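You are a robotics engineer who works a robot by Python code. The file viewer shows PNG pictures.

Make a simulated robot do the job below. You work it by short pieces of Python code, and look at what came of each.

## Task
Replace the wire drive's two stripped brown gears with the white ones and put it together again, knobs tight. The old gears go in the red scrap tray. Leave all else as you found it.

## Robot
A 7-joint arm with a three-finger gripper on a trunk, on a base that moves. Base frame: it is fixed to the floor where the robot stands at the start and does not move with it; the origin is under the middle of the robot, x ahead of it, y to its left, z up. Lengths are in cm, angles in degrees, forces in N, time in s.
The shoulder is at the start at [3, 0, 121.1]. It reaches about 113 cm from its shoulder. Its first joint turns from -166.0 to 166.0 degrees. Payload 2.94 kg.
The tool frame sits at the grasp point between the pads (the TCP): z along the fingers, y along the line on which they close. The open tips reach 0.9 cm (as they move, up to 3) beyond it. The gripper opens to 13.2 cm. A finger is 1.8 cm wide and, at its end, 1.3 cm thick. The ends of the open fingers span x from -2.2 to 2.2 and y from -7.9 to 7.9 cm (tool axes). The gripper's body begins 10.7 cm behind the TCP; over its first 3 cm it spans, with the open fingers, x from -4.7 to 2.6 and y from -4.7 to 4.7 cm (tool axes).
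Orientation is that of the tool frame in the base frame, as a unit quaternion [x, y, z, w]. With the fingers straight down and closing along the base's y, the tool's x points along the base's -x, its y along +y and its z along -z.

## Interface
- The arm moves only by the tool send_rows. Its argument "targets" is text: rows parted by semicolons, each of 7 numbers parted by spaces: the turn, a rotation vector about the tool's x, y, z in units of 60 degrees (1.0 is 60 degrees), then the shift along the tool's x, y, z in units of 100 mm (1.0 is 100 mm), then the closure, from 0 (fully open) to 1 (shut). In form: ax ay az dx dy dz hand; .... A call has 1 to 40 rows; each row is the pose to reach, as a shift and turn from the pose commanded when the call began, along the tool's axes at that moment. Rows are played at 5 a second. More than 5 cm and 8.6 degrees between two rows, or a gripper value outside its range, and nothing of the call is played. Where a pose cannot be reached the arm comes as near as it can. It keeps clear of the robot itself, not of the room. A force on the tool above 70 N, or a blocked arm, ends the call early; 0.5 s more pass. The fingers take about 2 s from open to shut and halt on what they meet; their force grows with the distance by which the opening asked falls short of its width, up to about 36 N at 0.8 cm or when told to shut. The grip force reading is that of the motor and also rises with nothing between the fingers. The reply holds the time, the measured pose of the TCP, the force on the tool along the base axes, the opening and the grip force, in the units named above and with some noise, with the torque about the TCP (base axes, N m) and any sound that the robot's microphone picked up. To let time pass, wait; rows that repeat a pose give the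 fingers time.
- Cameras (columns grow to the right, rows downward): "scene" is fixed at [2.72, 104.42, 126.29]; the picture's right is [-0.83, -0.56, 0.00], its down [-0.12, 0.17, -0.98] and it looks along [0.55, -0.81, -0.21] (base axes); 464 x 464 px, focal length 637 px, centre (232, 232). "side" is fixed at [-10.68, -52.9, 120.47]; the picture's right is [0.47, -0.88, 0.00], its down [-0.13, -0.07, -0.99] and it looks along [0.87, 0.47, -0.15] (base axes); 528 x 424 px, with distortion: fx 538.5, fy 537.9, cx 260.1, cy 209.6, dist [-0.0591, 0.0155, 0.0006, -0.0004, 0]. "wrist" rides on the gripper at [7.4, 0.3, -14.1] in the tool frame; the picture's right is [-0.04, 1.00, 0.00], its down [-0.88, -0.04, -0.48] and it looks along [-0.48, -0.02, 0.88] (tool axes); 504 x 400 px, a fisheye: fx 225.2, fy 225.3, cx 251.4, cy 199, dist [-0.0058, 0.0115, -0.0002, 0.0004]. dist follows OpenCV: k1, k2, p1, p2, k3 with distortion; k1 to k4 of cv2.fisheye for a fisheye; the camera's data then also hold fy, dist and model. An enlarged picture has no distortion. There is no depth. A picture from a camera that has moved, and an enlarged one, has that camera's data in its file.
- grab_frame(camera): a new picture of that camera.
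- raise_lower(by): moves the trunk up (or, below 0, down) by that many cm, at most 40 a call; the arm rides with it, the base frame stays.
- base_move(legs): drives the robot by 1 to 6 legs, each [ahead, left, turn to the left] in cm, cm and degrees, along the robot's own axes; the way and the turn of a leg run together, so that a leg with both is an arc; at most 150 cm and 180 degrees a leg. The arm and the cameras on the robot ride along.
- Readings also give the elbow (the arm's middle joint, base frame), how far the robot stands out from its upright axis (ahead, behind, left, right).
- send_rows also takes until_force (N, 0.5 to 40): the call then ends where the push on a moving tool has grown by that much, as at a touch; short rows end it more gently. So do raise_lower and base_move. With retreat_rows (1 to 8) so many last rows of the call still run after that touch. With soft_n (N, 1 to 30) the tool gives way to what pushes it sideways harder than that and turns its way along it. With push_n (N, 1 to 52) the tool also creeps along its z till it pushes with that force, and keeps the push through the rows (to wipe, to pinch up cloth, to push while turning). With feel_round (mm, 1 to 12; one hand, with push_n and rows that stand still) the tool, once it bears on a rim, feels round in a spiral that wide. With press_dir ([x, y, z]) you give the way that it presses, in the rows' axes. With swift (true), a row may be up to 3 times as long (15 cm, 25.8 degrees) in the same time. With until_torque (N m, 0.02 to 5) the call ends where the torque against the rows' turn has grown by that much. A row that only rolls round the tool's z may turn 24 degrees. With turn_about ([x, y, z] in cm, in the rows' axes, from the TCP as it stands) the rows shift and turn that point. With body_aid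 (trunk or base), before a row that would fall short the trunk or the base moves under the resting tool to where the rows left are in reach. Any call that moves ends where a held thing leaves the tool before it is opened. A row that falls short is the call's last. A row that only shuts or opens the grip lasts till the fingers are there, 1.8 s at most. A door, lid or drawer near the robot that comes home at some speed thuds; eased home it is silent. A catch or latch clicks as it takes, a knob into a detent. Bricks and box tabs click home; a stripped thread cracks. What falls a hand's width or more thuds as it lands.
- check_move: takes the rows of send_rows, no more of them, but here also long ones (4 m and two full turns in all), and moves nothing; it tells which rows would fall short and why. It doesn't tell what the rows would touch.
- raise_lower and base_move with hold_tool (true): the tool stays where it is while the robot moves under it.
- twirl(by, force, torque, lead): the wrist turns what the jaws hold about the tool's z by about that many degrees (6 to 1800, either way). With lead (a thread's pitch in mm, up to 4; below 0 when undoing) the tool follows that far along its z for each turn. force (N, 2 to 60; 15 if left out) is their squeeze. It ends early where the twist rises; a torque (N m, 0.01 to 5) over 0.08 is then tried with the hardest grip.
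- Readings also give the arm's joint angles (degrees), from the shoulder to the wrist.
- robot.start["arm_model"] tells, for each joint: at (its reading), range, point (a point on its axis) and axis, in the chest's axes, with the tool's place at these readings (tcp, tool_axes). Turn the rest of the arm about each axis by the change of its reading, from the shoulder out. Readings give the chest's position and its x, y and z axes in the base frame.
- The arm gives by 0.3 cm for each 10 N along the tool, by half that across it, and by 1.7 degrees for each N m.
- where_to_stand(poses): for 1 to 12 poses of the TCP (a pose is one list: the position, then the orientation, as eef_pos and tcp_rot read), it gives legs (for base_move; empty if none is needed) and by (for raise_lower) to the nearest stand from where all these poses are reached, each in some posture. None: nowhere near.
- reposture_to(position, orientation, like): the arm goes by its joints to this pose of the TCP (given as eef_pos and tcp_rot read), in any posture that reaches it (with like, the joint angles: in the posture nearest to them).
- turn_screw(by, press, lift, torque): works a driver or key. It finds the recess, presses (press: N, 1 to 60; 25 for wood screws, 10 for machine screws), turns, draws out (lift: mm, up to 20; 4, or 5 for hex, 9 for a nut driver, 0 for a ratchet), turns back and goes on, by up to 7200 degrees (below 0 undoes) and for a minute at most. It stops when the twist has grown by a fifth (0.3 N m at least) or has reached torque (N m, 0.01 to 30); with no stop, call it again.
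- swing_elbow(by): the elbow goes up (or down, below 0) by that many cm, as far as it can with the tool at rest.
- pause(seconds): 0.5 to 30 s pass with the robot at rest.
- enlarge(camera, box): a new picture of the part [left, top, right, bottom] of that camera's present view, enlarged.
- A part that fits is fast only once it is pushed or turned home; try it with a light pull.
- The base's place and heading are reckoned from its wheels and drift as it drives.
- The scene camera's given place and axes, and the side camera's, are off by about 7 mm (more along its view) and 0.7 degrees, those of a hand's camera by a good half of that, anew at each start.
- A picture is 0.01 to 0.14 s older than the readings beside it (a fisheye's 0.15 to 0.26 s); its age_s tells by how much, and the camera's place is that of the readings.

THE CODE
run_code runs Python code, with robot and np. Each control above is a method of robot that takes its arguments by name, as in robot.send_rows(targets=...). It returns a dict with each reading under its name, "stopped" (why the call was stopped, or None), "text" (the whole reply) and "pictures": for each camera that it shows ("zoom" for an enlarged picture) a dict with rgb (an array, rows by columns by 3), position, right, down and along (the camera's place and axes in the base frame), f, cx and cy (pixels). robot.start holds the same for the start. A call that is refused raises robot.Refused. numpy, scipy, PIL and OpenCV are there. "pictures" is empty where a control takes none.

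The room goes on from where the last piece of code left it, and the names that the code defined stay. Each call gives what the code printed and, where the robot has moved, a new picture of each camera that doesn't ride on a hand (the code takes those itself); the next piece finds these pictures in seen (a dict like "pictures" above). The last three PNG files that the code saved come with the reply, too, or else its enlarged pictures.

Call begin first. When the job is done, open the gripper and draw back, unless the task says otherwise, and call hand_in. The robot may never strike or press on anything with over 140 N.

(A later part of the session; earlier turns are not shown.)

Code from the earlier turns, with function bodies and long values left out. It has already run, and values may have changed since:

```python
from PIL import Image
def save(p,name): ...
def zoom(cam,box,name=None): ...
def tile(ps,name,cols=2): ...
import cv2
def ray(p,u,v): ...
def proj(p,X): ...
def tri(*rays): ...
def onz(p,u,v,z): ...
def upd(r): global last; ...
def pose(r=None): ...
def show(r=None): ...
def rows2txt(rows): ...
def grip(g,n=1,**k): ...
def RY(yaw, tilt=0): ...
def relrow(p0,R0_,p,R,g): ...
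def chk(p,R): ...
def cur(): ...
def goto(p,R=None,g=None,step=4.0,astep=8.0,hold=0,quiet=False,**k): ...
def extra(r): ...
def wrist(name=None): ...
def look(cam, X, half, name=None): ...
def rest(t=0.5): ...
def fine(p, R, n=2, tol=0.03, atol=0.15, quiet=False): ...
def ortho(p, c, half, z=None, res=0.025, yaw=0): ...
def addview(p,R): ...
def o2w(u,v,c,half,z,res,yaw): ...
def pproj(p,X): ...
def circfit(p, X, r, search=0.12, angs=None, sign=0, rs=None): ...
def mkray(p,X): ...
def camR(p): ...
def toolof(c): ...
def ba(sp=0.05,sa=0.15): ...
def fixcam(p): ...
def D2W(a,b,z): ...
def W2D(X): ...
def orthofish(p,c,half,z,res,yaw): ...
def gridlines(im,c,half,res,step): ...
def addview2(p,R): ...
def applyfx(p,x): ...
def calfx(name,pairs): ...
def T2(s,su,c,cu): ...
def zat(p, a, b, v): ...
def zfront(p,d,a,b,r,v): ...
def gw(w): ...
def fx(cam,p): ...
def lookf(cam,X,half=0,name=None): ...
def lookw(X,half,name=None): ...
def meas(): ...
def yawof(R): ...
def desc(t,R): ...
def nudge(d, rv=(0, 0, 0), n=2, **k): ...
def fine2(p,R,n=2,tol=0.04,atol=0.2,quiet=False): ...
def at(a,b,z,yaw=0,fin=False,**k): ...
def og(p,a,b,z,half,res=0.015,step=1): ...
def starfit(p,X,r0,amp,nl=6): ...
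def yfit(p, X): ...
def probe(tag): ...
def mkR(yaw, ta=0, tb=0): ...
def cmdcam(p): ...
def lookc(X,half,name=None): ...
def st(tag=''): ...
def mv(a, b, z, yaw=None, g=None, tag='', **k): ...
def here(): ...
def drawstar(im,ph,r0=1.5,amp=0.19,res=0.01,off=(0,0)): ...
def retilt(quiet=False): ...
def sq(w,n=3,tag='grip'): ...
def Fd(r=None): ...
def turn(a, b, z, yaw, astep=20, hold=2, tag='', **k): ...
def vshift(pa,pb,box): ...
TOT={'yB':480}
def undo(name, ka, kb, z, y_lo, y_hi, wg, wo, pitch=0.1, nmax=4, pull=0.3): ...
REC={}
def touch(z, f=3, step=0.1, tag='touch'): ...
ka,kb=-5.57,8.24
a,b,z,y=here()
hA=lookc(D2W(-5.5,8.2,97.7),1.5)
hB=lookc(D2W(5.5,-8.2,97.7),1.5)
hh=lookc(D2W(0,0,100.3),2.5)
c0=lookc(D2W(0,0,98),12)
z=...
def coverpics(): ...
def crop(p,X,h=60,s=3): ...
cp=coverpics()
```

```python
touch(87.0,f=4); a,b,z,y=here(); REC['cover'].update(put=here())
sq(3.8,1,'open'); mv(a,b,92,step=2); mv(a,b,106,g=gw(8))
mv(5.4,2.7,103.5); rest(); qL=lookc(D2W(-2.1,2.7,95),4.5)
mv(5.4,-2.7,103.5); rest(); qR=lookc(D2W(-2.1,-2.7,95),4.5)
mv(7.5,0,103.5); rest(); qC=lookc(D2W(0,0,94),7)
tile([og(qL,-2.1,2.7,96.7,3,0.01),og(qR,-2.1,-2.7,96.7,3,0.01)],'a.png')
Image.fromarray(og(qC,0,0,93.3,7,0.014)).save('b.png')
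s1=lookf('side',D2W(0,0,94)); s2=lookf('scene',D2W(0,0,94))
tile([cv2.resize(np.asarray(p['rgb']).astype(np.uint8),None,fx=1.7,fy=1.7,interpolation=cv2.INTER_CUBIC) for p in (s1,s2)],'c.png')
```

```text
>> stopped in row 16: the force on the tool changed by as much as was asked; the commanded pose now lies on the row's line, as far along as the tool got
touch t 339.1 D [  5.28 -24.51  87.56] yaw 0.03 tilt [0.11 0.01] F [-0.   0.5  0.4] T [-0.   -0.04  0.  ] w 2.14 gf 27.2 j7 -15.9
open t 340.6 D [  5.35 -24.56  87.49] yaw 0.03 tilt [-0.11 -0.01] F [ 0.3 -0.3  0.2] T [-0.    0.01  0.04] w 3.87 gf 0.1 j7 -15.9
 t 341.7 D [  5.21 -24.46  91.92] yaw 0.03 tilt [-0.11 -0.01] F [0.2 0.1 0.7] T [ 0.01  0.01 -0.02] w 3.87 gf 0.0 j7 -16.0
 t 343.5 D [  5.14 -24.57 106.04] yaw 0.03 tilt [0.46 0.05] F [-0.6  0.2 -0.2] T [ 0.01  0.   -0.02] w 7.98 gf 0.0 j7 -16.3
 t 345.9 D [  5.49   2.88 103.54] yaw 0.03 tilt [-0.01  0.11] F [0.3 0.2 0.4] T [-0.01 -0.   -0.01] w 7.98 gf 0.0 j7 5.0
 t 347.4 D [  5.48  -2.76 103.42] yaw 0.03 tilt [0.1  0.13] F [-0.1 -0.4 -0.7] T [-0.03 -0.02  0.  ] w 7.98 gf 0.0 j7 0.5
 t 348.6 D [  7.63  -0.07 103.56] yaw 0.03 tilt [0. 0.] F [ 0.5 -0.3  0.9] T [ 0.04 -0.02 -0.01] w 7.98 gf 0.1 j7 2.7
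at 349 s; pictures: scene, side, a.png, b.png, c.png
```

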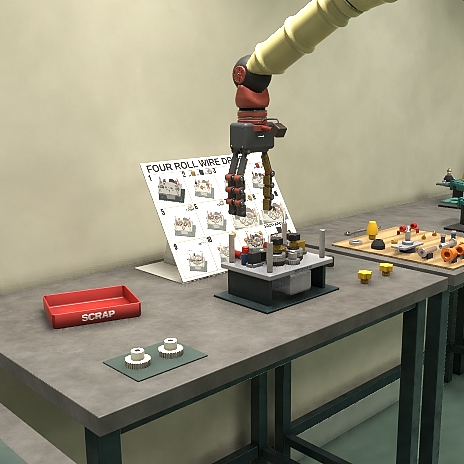

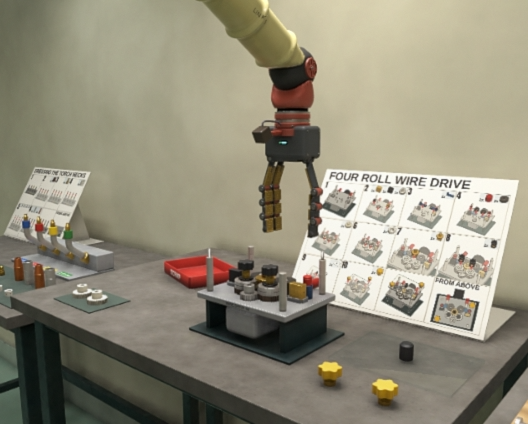

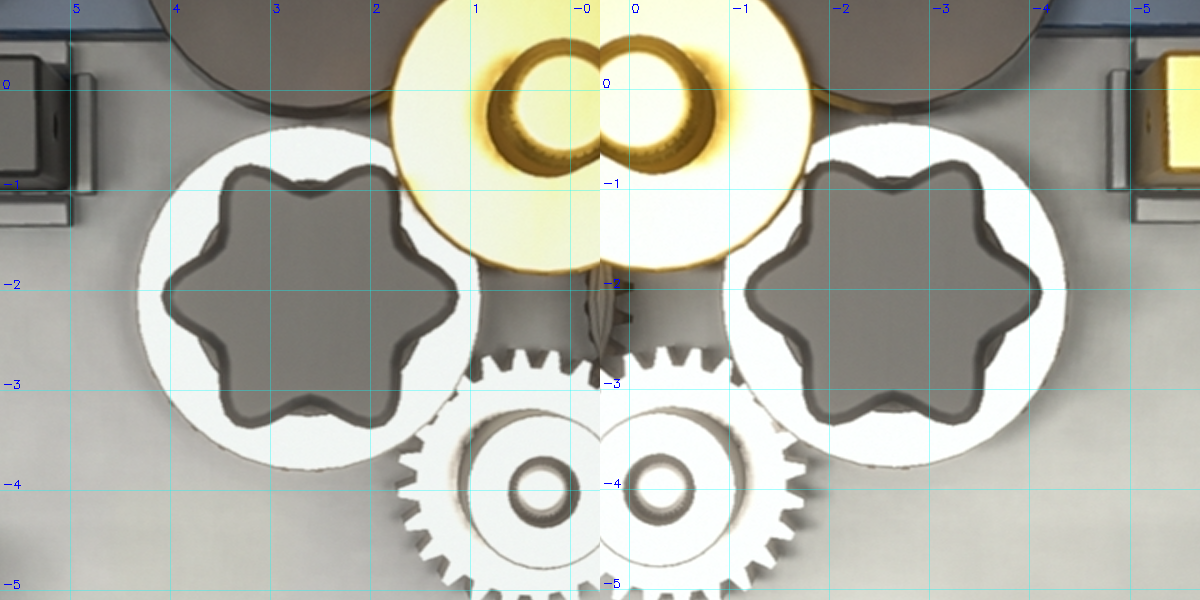

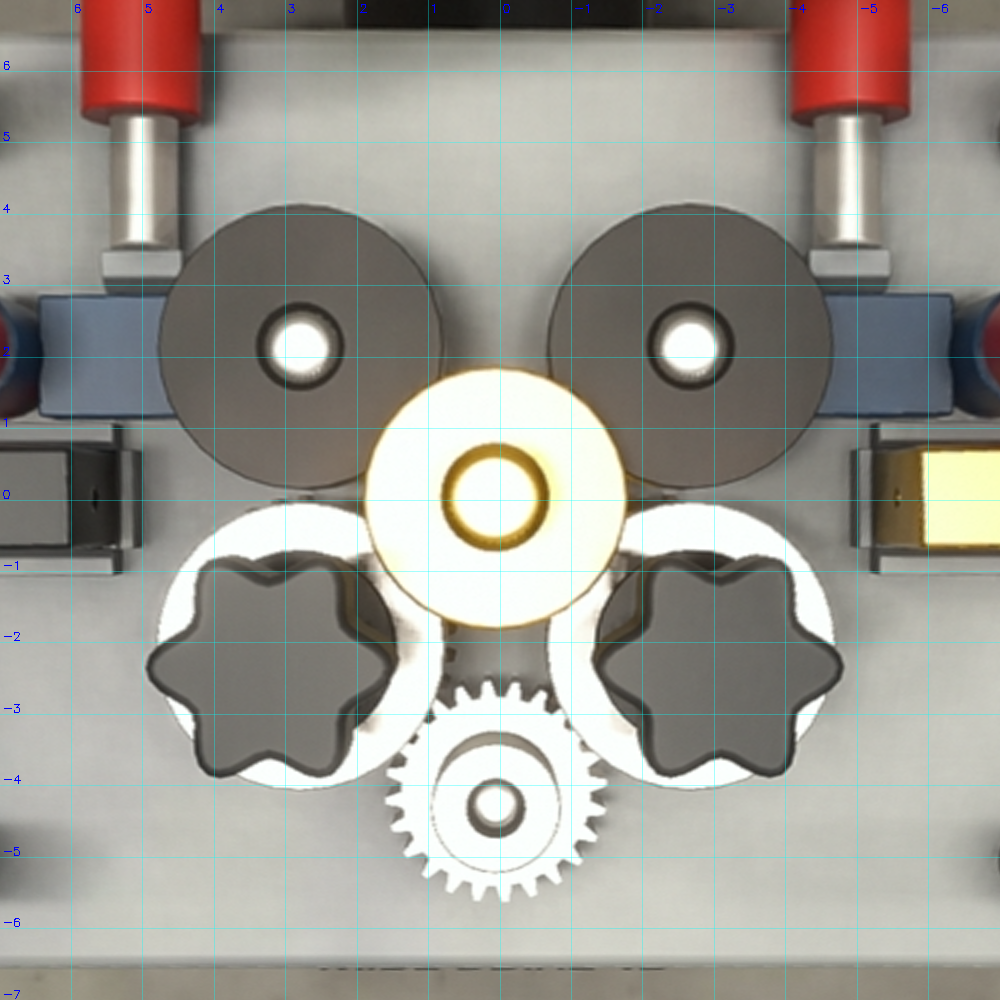

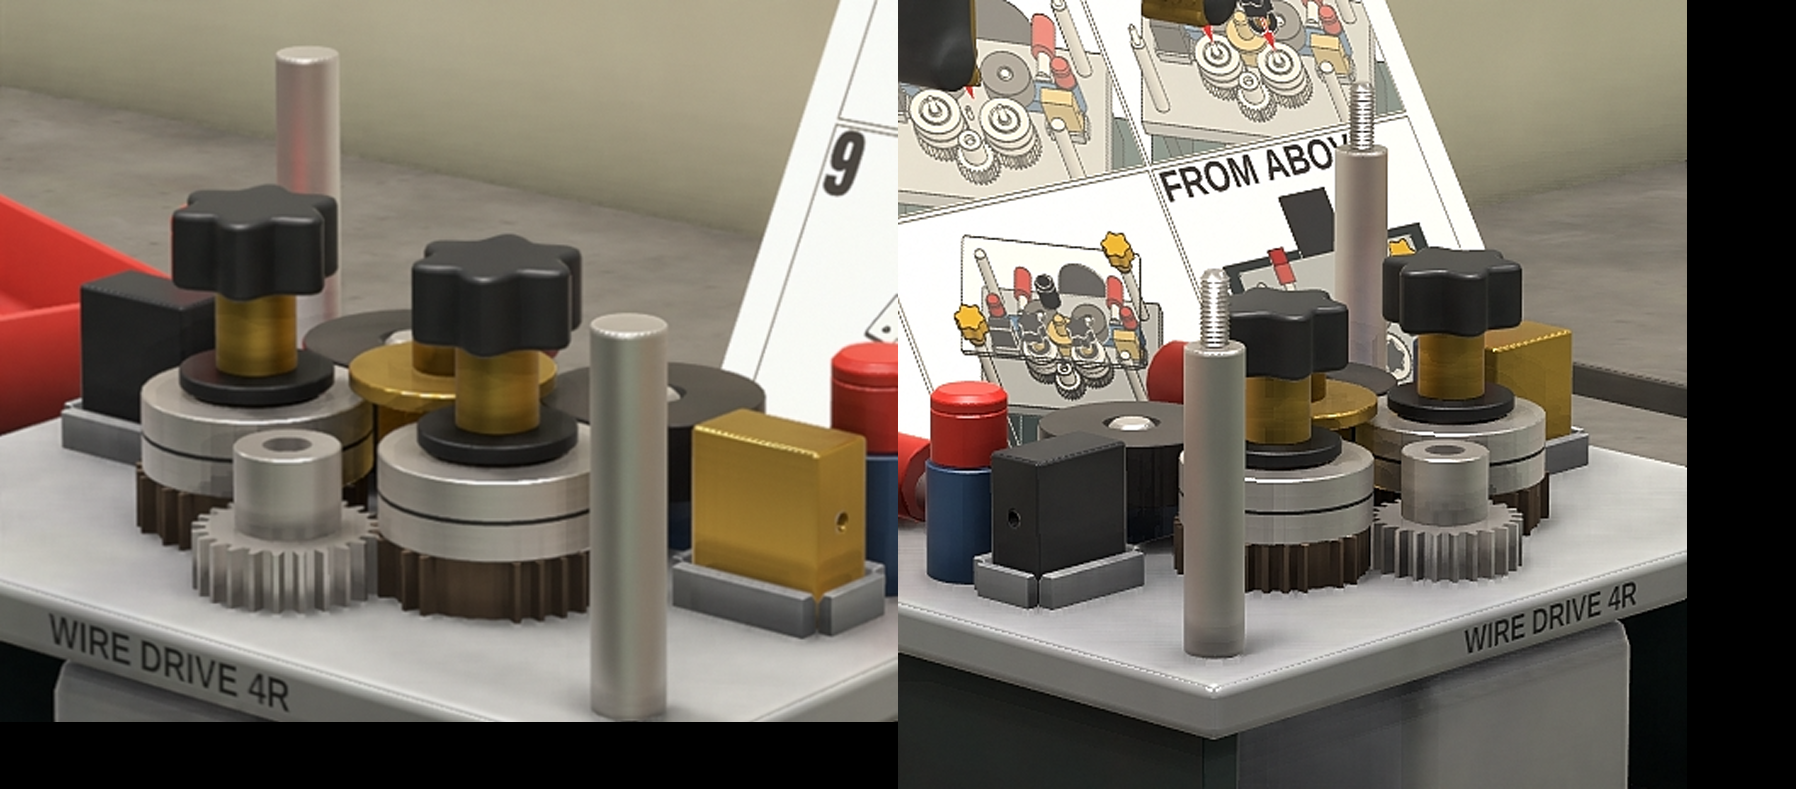

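```python
REC['open']=dict(qC=qC,qL=qL,qR=qR,s1=s1,s2=s2)
mv(-6,0,103.5); rest(); qF=lookc(D2W(0,0,94.5),5)
Image.fromarray(cv2.resize(og(qF,0,0,95.5,4,0.01),None,fx=1,fy=1)).save('a.png')
save(qF,'b.png')
print(W2D(qF['position']),W2D(qC['position']),desc(*qF['tool']))
for z in (95.2,95.5,95.8): print(z,[ (W2D(r[0]),round(r[1],2),r[3]) for r in (circfit(qC,D2W(0.04,0.06,z),0.52,0.1,sign=-1),)])
```

```text
t 351.1 D [ -5.98   0.12 103.56] yaw 0.03 tilt [0.11 0.01] F [-0.8  0.   0.5] T [0.06 0.   0.  ] w 7.98 gf 0.0 j7 3.4
[-13.54   0.03 117.6 ] [ -0.04   0.03 117.6 ] D [ -6.01  -0.16 103.62] yaw -0.15 tilt [0.07 0.02]
95.2 [(array([ 0.02,  0.07, 95.2 ]), np.float64(0.52), np.float64(1.0))]
95.5 [(array([ 0.02,  0.07, 95.5 ]), np.float64(0.52), np.float64(1.0))]
95.8 [(array([ 0.02,  0.07, 95.8 ]), np.float64(0.51), np.float64(1.0))]
at 352 s; pictures: scene, side, a.png, b.png
```

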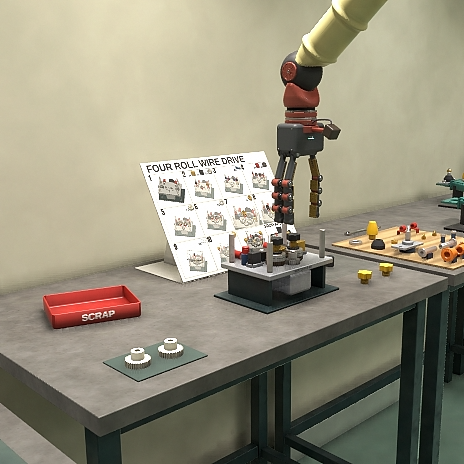

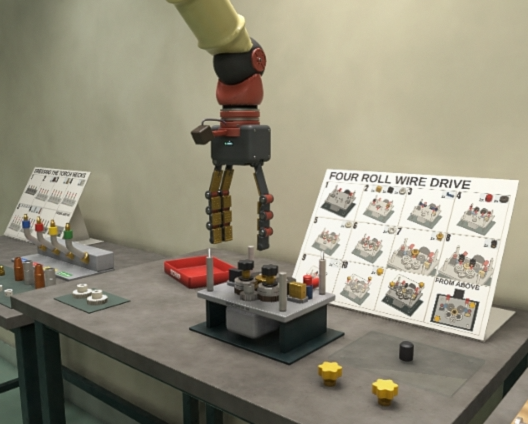

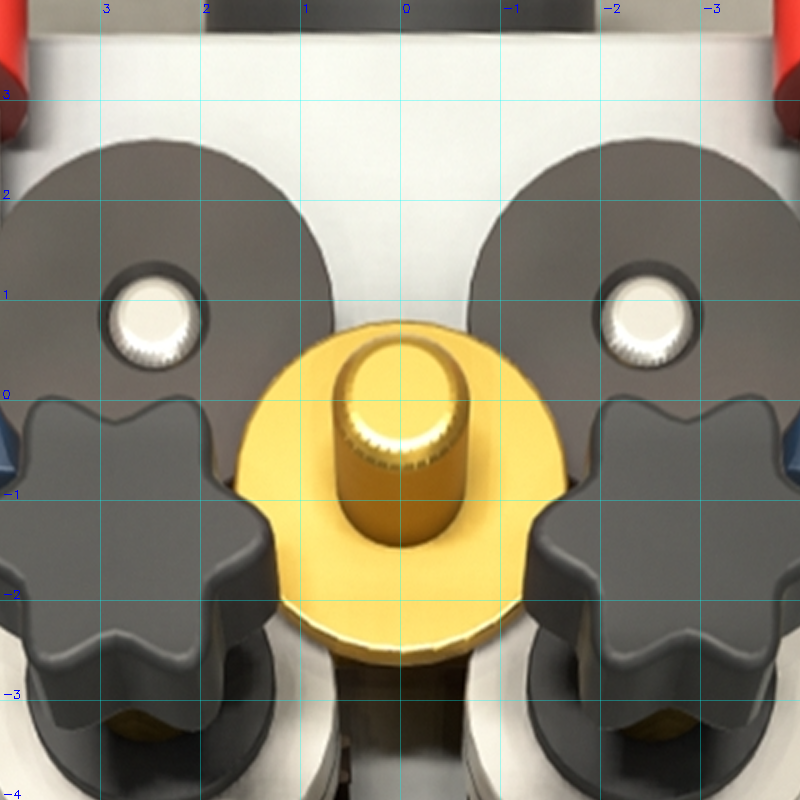

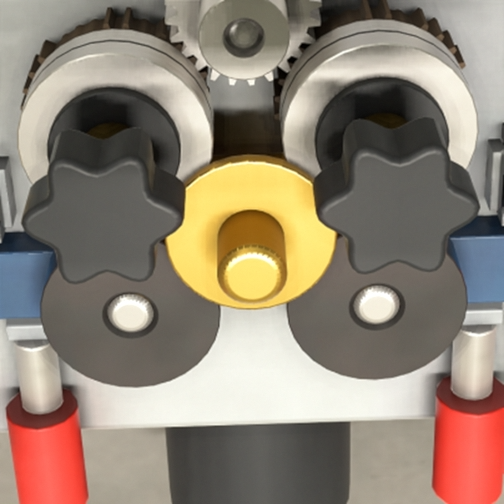

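```python
ka,kb=-2.08,2.68
mv(ka,kb,103,-30,g=gw(3.7)); retilt(); mv(ka,kb,100.3,-30,step=1.5); rest()
p=lookc(D2W(ka,kb,96.7),2.6); print(desc(*p['tool']))
tile([drawstar(og(p,ka,kb,96.7,2.5,0.008),30,1.3,0.18,0.008),lookf('side',D2W(ka,kb,96)),lookf('scene',D2W(ka,kb,96))],'a.png',3)
```

```text
t 353.6 D [ -1.87   2.64 102.91] yaw -30.00 tilt [0.18 0.44] F [0.1 0.8 1.4] T [ 0.02  0.01 -0.03] w 3.66 gf 0.1 j7 35.1
meas D [ -1.99   2.59 102.8 ] yaw -29.99 tilt [0.15 0.35]
 t 354.5 D [ -1.99   2.64 100.27] yaw -30.00 tilt [ 0.16 -0.49] F [-0.1  0.2  0.4] T [ 0.03 -0.03 -0.03] w 3.66 gf 0.1 j7 36.0
D [ -2.07   2.51 100.36] yaw -29.94 tilt [ 0.14 -0.32]
at 355 s; pictures: scene, side, a.png
```

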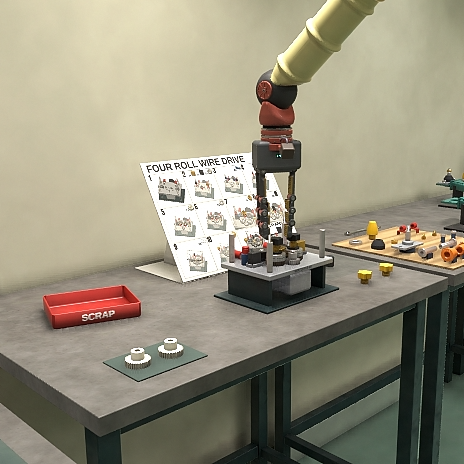

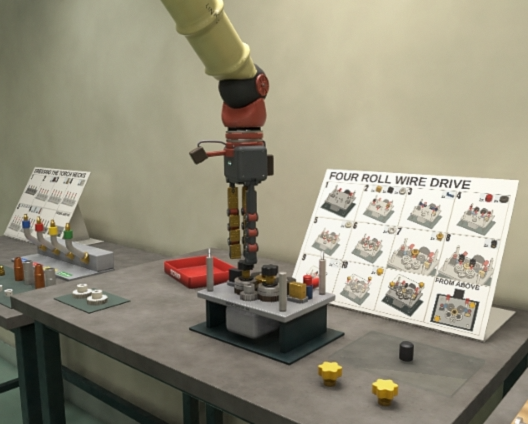

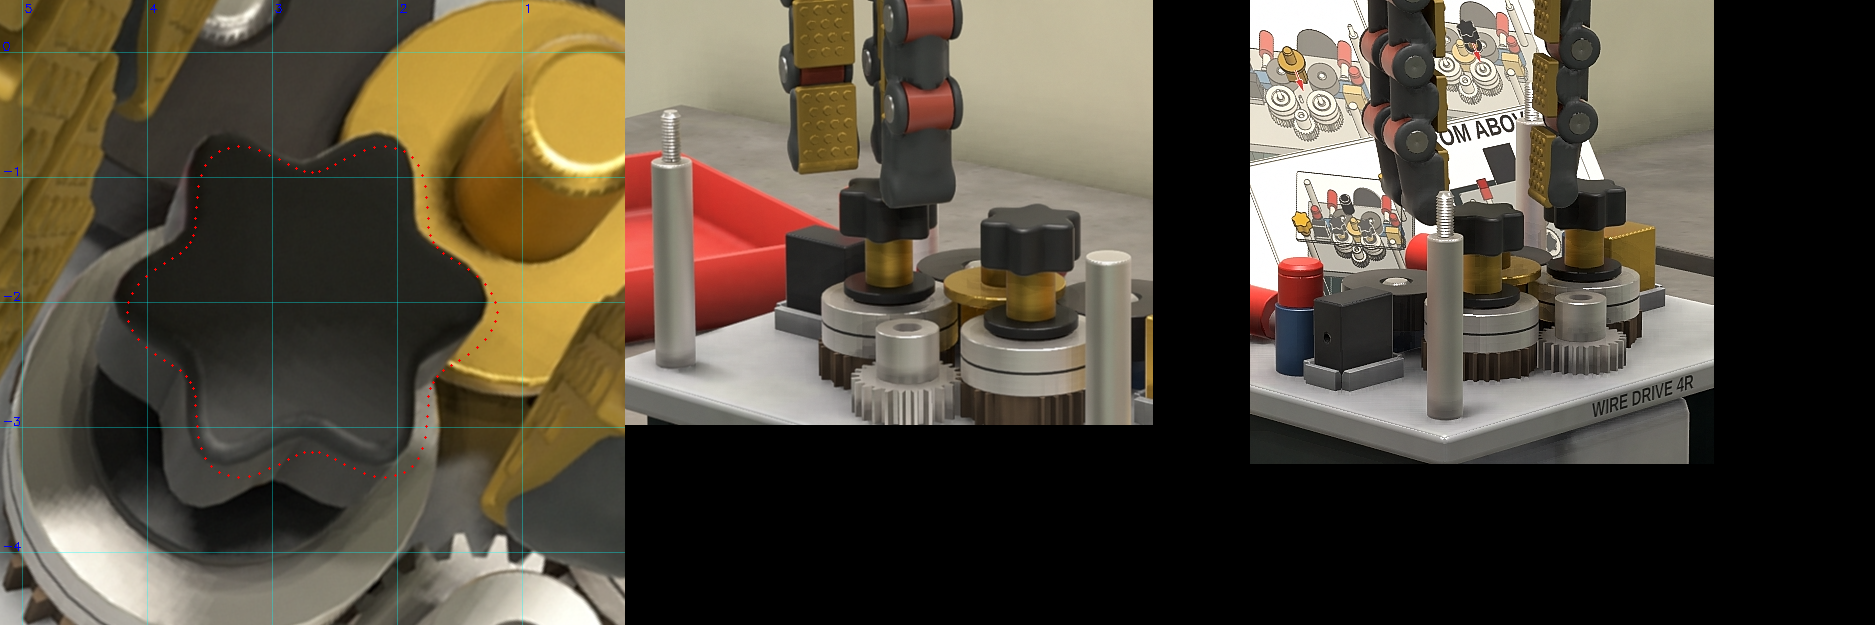

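```python
ka,kb=-2.03,2.73
mv(ka,kb,98.85,-30,step=0.5,until_force=5); rest()
sq(2.0)
a1=lookf('side',D2W(ka,kb,96)); a2=lookc(D2W(ka,kb,96.7),3.5)
for y in (-26,-18,-5,15,40):
    r=turn(ka,kb,98.85,y,astep=4,until_torque=0.8,tag='y%g'%y)
    if r['stopped']: break
tile([a1,a2,lookf('side',D2W(ka,kb,96)),lookc(D2W(ka,kb,96.7),3.5)],'a.png',2)
```

```text
t 356.2 D [-1.89  2.65 98.81] yaw -30.00 tilt [ 0.17 -0.38] F [-0.2 -0.9  0.1] T [-0.02 -0.01  0.01] w 3.66 gf 0.0 j7 36.0
grip t 359.4 D [-1.91  2.68 98.7 ] yaw -30.25 tilt [ 0.08 -0.24] F [-1.6  0.6  0.1] T [ 0.07 -0.03 -0.12] w 2.8 gf 30.3 j7 36.2
y-26 t 360.1 D [-1.9   2.67 98.71] yaw -26.23 tilt [ 0.07 -0.36] F [-1.7  0.5 -0.4] T [ 0.02 -0.04 -0.22] w 2.8 gf 30.6 j7 32.1
y-18 t 361.0 D [-1.89  2.68 98.71] yaw -18.18 tilt [-0.02 -0.34] F [-2.3 -0.   0.1] T [ 0.03 -0.   -0.15] w 2.8 gf 30.1 j7 24.0
y-5 t 362.3 D [-1.88  2.68 98.71] yaw -4.82 tilt [ 0.02 -0.34] F [-2.2  0.2 -0.6] T [ 0.01 -0.03 -0.06] w 2.8 gf 30.5 j7 10.7
y15 t 363.8 D [-1.87  2.72 98.72] yaw 14.84 tilt [ 0.08 -0.33] F [-1.9  0.5  0.4] T [ 0.   -0.05 -0.02] w 2.8 gf 30.5 j7 -8.9
y40 t 365.7 D [-1.86  2.63 98.69] yaw 39.97 tilt [ 0.25 -0.26] F [-1.2  0.6 -0.3] T [ 0.06 -0.05 -0.02] w 2.8 gf 30.0 j7 -34.0
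at 366 s; pictures: scene, side, a.png
```

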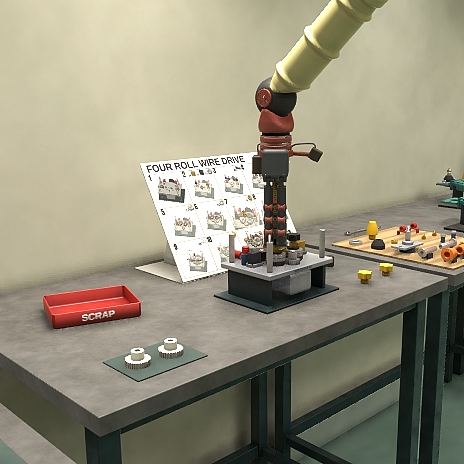

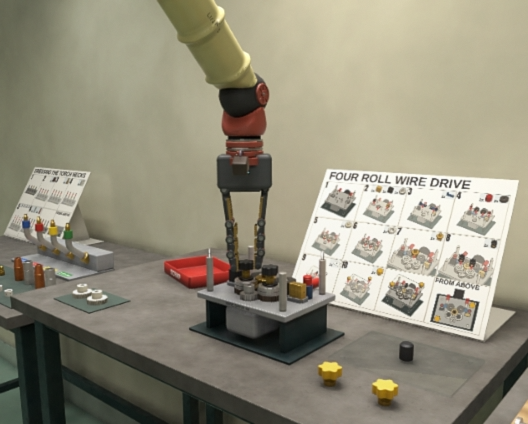

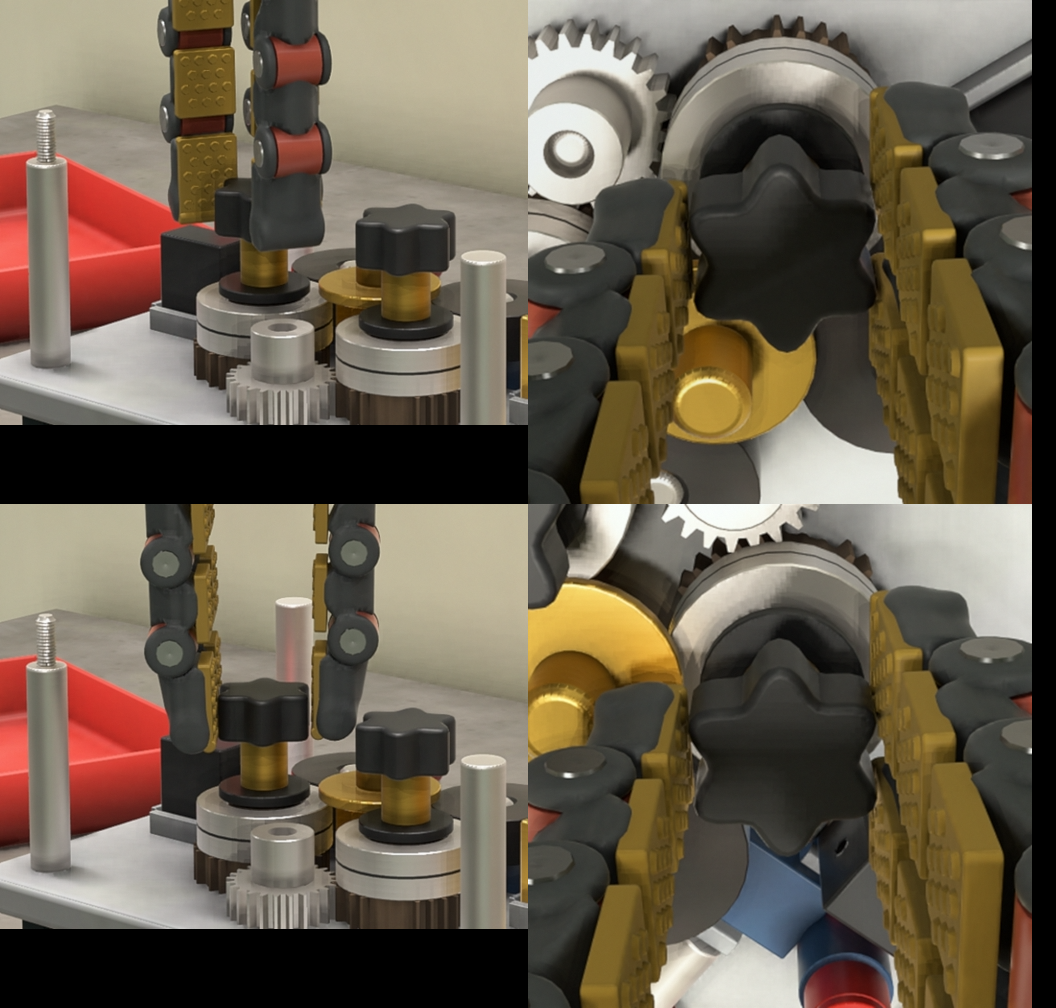

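```python
def undo(name,ka,kb,z,y_lo,y_hi,wg,wo,pitch=0.1,nmax=4,pull=0.3):
    for i in range(nmax):
        sq(wo,1,'open')
        if turn(ka,kb,z,y_lo,astep=16,tag='back',until_torque=0.2)['stopped']: return None,z
        sq(wg,1)
        z+=pitch*(y_hi-y_lo)/360
        if turn(ka,kb,z,y_hi,tag='stroke',astep=16,until_torque=0.4)['stopped']: return None,z
        TOT[name]+=y_hi-y_lo
        mv(ka,kb,z+pull,hold=4,tag='pull'); f1=Fd()[2]
        if f1>-2.0:
            mv(ka,kb,z+pull+0.2,hold=4,tag='pull2')
            if Fd()[2]>-2.5: print('FREE after',TOT[name],'z',z); return True,z
        mv(ka,kb,z,hold=1,tag='relax')
    return False,z
ka,kb=-2.07,2.73
sq(2.25); r=turn(ka,kb,98.95,150,astep=10,until_torque=0.4,tag='stroke'); TOT['kL']=180
if not r['stopped']: free,z=undo('kL',ka,kb,98.95,-150,150,2.25,3.5,nmax=3)
tile([lookf('side',D2W(ka,kb,96)),lookf('scene',D2W(ka,kb,96)),lookc(D2W(ka,kb,96.7),3.5)],'a.png',3)
```

```text
grip t 367.1 D [-1.87  2.62 98.69] yaw 39.97 tilt [ 0.2  -0.16] F [0.4 2.3 0.1] T [ 0.08 -0.03 -0.01] w 2.8 gf 18.4 j7 -34.1
stroke t 369.8 D [-2.    2.75 98.72] yaw 150.00 tilt [-0.1   0.13] F [ 1.2  2.9 -0.3] T [ 0.14 -0.03 -0.01] w 2.8 gf 18.8 j7 -144.6
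open t 371.6 D [-1.94  2.66 99.09] yaw 150.00 tilt [ 0.29 -0.39] F [-0.1  0.   0.3] T [ 0.   -0.01 -0.01] w 3.48 gf 0.1 j7 -144.0
back t 375.9 D [-1.93  2.68 99.06] yaw -149.85 tilt [-0.28 -0.23] F [-0.2 -0.1  0.1] T [-0.    0.01 -0.01] w 3.48 gf 0.0 j7 155.7
grip t 377.6 D [-2.01  2.75 98.97] yaw -149.74 tilt [-0.17 -0.19] F [0.6 2.4 0.3] T [ 0.05 -0.02  0.02] w 2.8 gf 20.3 j7 155.6
stroke t 381.8 D [-1.92  2.7  99.  ] yaw 150.26 tilt [ 0.11 -0.02] F [-0.5  1.  -0.1] T [ 0.02 -0.06 -0.01] w 2.8 gf 20.9 j7 -144.5
pull t 382.9 D [-1.93  2.69 99.  ] yaw 150.11 tilt [ 0.11 -0.02] F [ 1.5  2.2 -7.6] T [ 0.08 -0.09  0.04] w 2.8 gf 20.4 j7 -144.6
relax t 383.4 D [-1.94  2.69 99.  ] yaw 150.11 tilt [ 0.23 -0.04] F [ 1.2  2.1 -3. ] T [ 0.08  0.02 -0.01] w 2.8 gf 20.8 j7 -144.6
open t 385.4 D [-1.87  2.72 99.05] yaw 150.11 tilt [ 0.11 -0.02] F [ 0.4  0.2 -0.1] T [0.02 0.01 0.02] w 3.48 gf 0.1 j7 -144.4
back t 389.7 D [-1.85  2.69 99.  ] yaw -150.31 tilt [-0.13 -0.3 ] F [0.1 0.2 0.2] T [0.01 0.   0.01] w 3.48 gf 0.0 j7 156.3
grip t 391.6 D [-1.89  2.69 99.08] yaw -149.74 tilt [ 0.15 -0.07] F [ 0.8  2.3 -0. ] T [-0.02 -0.06  0.02] w 2.82 gf 20.8 j7 155.2
stroke t 395.9 D [-1.8   2.81 99.05] yaw 150.36 tilt [ 0.21 -0.15] F [ 1.6  1.8 -0.1] T [0.05 0.   0.  ] w 2.82 gf 20.9 j7 -144.6
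pull t 397.0 D [-1.8   2.81 99.06] yaw 150.36 tilt [ 0.31 -0.28] F [ 2.6  3.  -6.5] T [ 0.   -0.06 -0.04] w 2.82 gf 20.5 j7 -144.6
relax t 397.5 D [-1.8   2.81 99.05] yaw 150.36 tilt [ 0.31 -0.28] F [ 2.7  3.1 -1.1] T [ 0.02 -0.05 -0.04] w 2.82 gf 20.4 j7 -144.6
open t 399.4 D [-1.75  2.8  99.08] yaw 150.47 tilt [ 0.19 -0.26] F [ 0.1 -0.1  0.1] T [ 0.03 -0.01  0.03] w 3.48 gf 0.1 j7 -144.6
back t 403.6 D [-1.82  2.78 99.06] yaw -150.19 tilt [ 0.02 -0.36] F [-0.1 -0.1 -0.5] T [ 0.   -0.01 -0.01] w 3.48 gf 0.0 j7 156.1
grip t 405.3 D [-1.85  2.84 99.1 ] yaw -149.97 tilt [-0.28 -0.23] F [ 0.5  2.5 -0.1] T [ 0.03 -0.03  0.02] w 2.81 gf 21.0 j7 155.9
stroke t 409.6 D [-1.86  2.69 99.09] yaw 150.26 tilt [0. 0.] F [0.4 3.2 0. ] T [ 0.11 -0.03 -0.02] w 2.81 gf 20.4 j7 -144.8
pull t 410.7 D [-1.86  2.69 99.09] yaw 150.36 tilt [0.02 0.11] F [ 2.2  2.5 -6.1] T [ 0.04 -0.1  -0.01] w 2.81 gf 20.0 j7 -144.9
relax t 411.2 D [-1.86  2.69 99.09] yaw 150.36 tilt [0.02 0.11] F [2.  2.9 0.1] T [ 0.09 -0.04 -0.02] w 2.81 gf 20.6 j7 -144.8
at 411 s; pictures: scene, side, a.png
```

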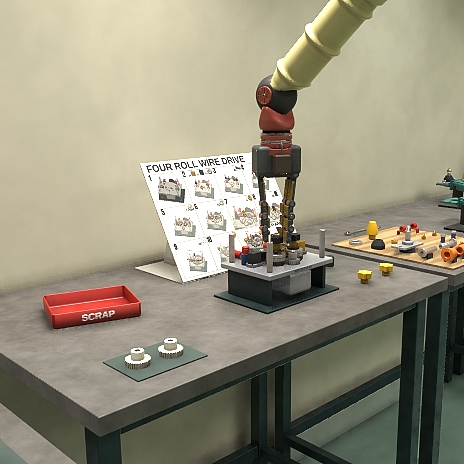

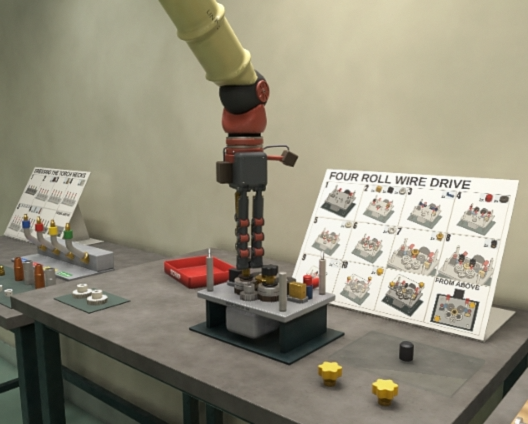

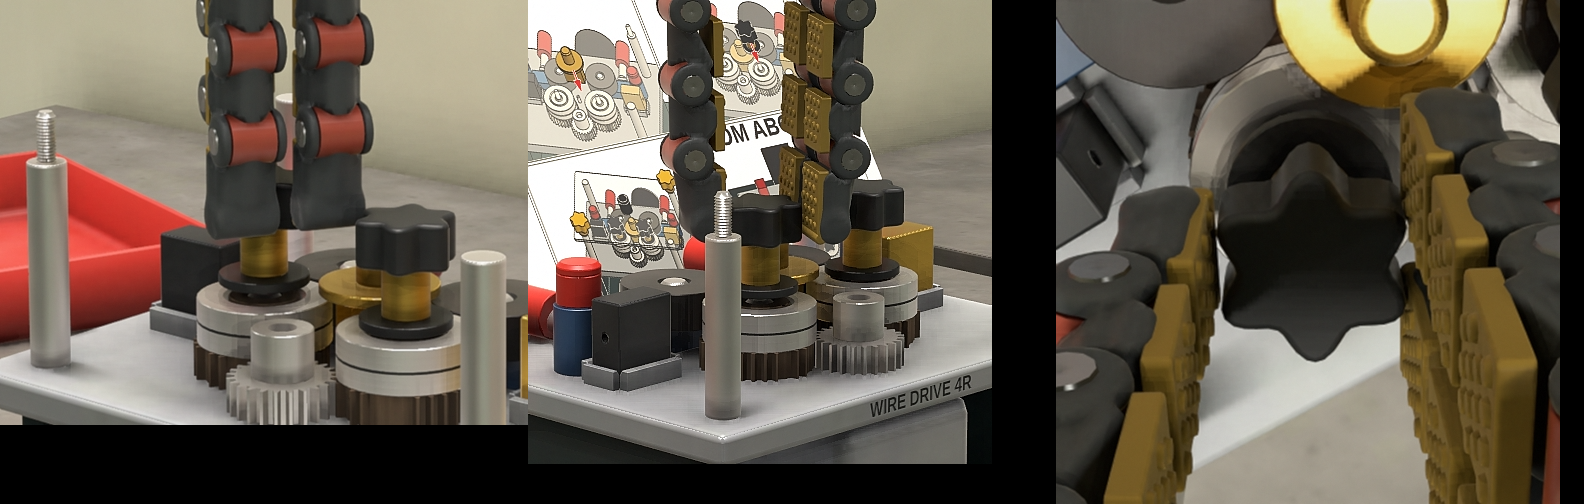

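```python
ka,kb=-2.05,2.76
mv(ka,kb,z)
free,z=undo('kL',ka,kb,z,-150,150,2.25,3.5,nmax=4)
tile([lookf('side',D2W(ka,kb,96)),lookf('scene',D2W(ka,kb,96)),lookc(D2W(ka,kb,96.7),3.5)],'a.png',3)
```

```text
t 411.5 D [-1.86  2.69 99.09] yaw 150.36 tilt [0.02 0.11] F [ 1.6  2.2 -0.5] T [ 0.05 -0.01  0.  ] w 2.81 gf 20.6 j7 -144.8
open t 412.9 D [-1.94  2.6  99.09] yaw 149.85 tilt [ 0.11 -0.02] F [-0.1 -0.  -0.2] T [ 0.02 -0.01 -0.01] w 3.5 gf 0.1 j7 -144.3
back t 417.2 D [-2.    2.72 99.25] yaw -150.42 tilt [ 0.02 -0.36] F [-0.2  0.1  0.1] T [ 0.03 -0.01  0.01] w 3.5 gf 0.1 j7 156.4
grip t 418.8 D [-1.96  2.71 99.17] yaw -149.61 tilt [-0.13 -0.3 ] F [0.6 2.6 0.2] T [ 0.   -0.05  0.  ] w 2.8 gf 20.9 j7 155.7
stroke t 423.1 D [-1.84  2.82 99.13] yaw 150.26 tilt [-0.13 -0.1 ] F [ 0.1 -0.2  0. ] T [-0.01  0.02  0.03] w 2.8 gf 20.8 j7 -144.6
pull t 424.2 D [-1.85  2.82 99.13] yaw 149.89 tilt [-0.11  0.02] F [ 1.1 -0.6 -7.6] T [-0.02 -0.01  0.01] w 2.8 gf 20.0 j7 -144.4
relax t 424.7 D [-1.85  2.82 99.13] yaw 149.89 tilt [-0.11  0.02] F [-0.  -0.3  0.3] T [ 0.05  0.05 -0.01] w 2.8 gf 19.9 j7 -144.4
open t 426.2 D [-1.83  2.79 99.15] yaw 150.00 tilt [ 0.29 -0.39] F [ 0.2 -0.1 -0.4] T [-0.04 -0.01  0.01] w 3.48 gf 0.2 j7 -143.9
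back t 430.6 D [-1.85  2.8  99.17] yaw -149.97 tilt [-0.17 -0.19] F [0.1 0.1 0.1] T [-0.01 -0.   -0.01] w 3.48 gf 0.1 j7 155.8
grip t 432.5 D [-1.85  2.76 99.19] yaw -149.85 tilt [-0.07 -0.15] F [ 1.   2.4 -0.1] T [ 0.11 -0.01 -0.01] w 2.77 gf 20.2 j7 155.6
stroke t 436.7 D [-1.85  2.73 99.39] yaw 150.00 tilt [-0.07 -0.45] F [-0.4  0.5 -0.2] T [0.   0.04 0.01] w 2.77 gf 20.6 j7 -144.0
pull t 437.8 D [-1.83  2.72 99.61] yaw 149.89 tilt [-0.07 -0.45] F [-0.6  0.5 -0.1] T [ 0.   -0.02  0.  ] w 2.77 gf 20.0 j7 -143.8
pull2 t 438.9 D [-1.93  2.65 99.91] yaw 149.89 tilt [-0.07 -0.45] F [-0.1  0.3 -0.5] T [ 0.01 -0.04  0.  ] w 2.77 gf 20.3 j7 -143.8
FREE after 1680 z 99.36666666666665
at 439 s; pictures: scene, side, a.png
```

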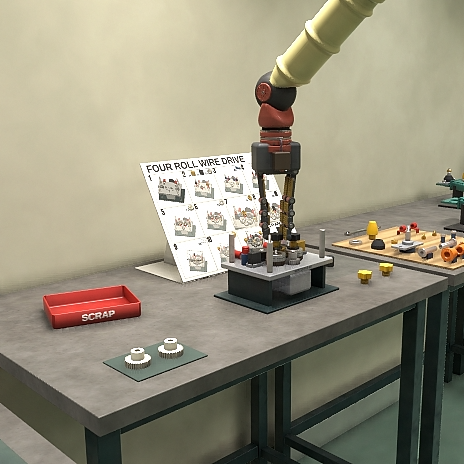

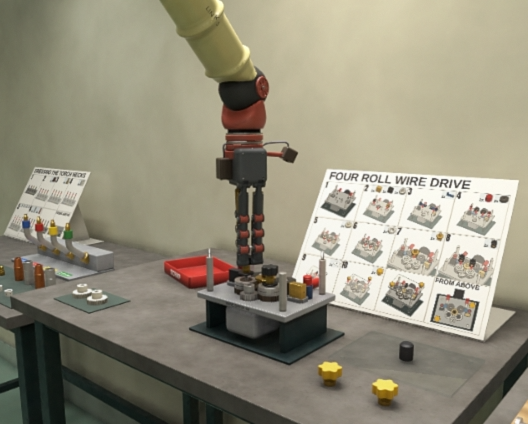

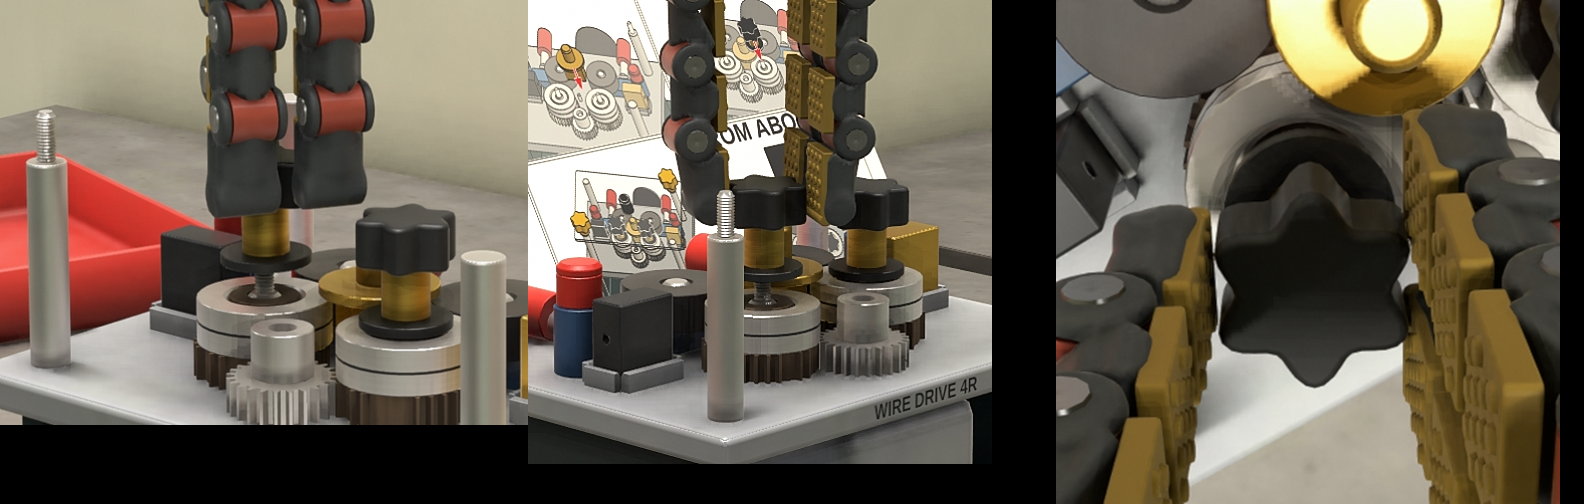

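```python
ZT=83.7; TIP=3.25
REC['kL']=dict(a=ka,b=kb,zfree=z)
mv(ka,kb,102.5,step=1.0,tag='lift'); mv(ka,kb,107); turn(ka,kb,107,0)
def putdown(name,a,b,zexp,wo,yaw=0,zc=107,f=3):
    mv(a,b,zc,yaw); mv(a,b,zexp+1.3); retilt(True); mv(a,b,zexp+0.7,yaw)
    ok=touch(zexp-0.6,f=f); REC.setdefault(name,{}).update(put=here()); print(name,'put at',np.round(here(),2),ok)
    if not ok: return False
    sq(wo,1,'open'); mv(a,b,zexp+4.5,step=2); mv(a,b,zc); return True
putdown('kL',4,26,89.05,4.2)
ka,kb=-2.08,-2.68
mv(ka,kb,107,-30,g=gw(3.7)); mv(ka,kb,102.5); retilt(); mv(ka,kb,100.5,-30,step=1.5); rest()
p=lookc(D2W(ka,kb,96.7),2.6); print(desc(*p['tool']))
tile([drawstar(og(p,ka,kb,96.7,2.5,0.008),30,1.3,0.18,0.008),lookf('side',D2W(-2,0,95)),lookf('scene',D2W(-2,0,95))],'a.png',3)
```

```text
lift t 440.0 D [ -1.71   2.67 102.37] yaw 149.89 tilt [-0.07 -0.45] F [-0.1  0.6  0. ] T [ 0.    0.   -0.01] w 2.77 gf 19.8 j7 -143.8
 t 440.8 D [ -1.95   2.76 106.93] yaw 149.89 tilt [-0.07 -0.45] F [-0.5  0.5 -0.6] T [ 0.01  0.01 -0.01] w 2.77 gf 19.7 j7 -143.8
 t 442.9 D [ -1.79   2.76 106.9 ] yaw 0.03 tilt [-0.11 -0.01] F [ 0. -0.  0.] T [ 0.    0.03 -0.01] w 2.77 gf 20.1 j7 5.6
 t 444.7 D [  3.97  26.16 106.95] yaw 0.14 tilt [ 0.02 -0.23] F [-0.2  0.2 -1. ] T [ 0.03 -0.   -0.01] w 2.77 gf 19.8 j7 22.7
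 t 446.3 D [ 3.98 25.73 90.29] yaw 0.14 tilt [ 0.14 -0.22] F [0.3 0.3 0.3] T [-0.   -0.04 -0.03] w 2.77 gf 20.0 j7 22.6
 t 447.1 D [ 3.99 25.86 89.64] yaw 0.14 tilt [ 0.02 -0.23] F [-0.9  0.3  0.7] T [-0.   -0.04  0.  ] w 2.77 gf 20.7 j7 22.6
   >> stopped in row 10: the force on the tool changed by as much as was asked; the commanded pose now lies on the row's line, as far along as the tool got
touch t 450.3 D [ 4.23 25.86 88.91] yaw 0.14 tilt [ 0.02 -0.23] F [ 0.3 -0.   0.1] T [ 0.02 -0.01  0.03] w 2.77 gf 20.2 j7 22.7
kL put at [ 4.   26.   88.97  0.  ] True
open t 451.6 D [ 4.2  25.83 88.9 ] yaw 0.14 tilt [-0.08 -0.35] F [0.1 0.4 0.7] T [-0.03 -0.03 -0.01] w 4.22 gf 0.1 j7 22.7
 t 452.7 D [ 4.16 26.08 93.59] yaw 0.14 tilt [-0.08 -0.35] F [-1.4  0.2 -1.3] T [-0.02 -0.01  0.04] w 4.22 gf 0.0 j7 22.7
 t 454.5 D [  4.14  26.   107.09] yaw 0.14 tilt [ 0.04 -0.34] F [-0.3 -0.3  0.4] T [-0.03 -0.01 -0.05] w 4.22 gf 0.1 j7 22.7
 t 457.3 D [ -2.11  -2.72 106.93] yaw -30.00 tilt [-0.28 -0.3 ] F [-0.3 -0.6 -0.1] T [ 0.01 -0.01  0.  ] w 3.71 gf 0.1 j7 31.1
 t 458.1 D [ -1.98  -2.73 102.41] yaw -30.00 tilt [-0.28 -0.3 ] F [ 0.2 -0.3  0.2] T [ 0.03 -0.03  0.02] w 3.71 gf 0.0 j7 31.1
meas D [ -2.15  -2.78 102.52] yaw -29.91 tilt [-0.22 -0.38]
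 t 458.9 D [ -2.    -2.77 100.56] yaw -30.00 tilt [0.13 0.1 ] F [-0.7  0.6 -0.1] T [ 0.02 -0.03 -0.04] w 3.71 gf 0.1 j7 30.7
D [ -2.12  -2.85 100.51] yaw -30.09 tilt [0.13 0.1 ]
at 459 s; pictures: scene, side, a.png
```

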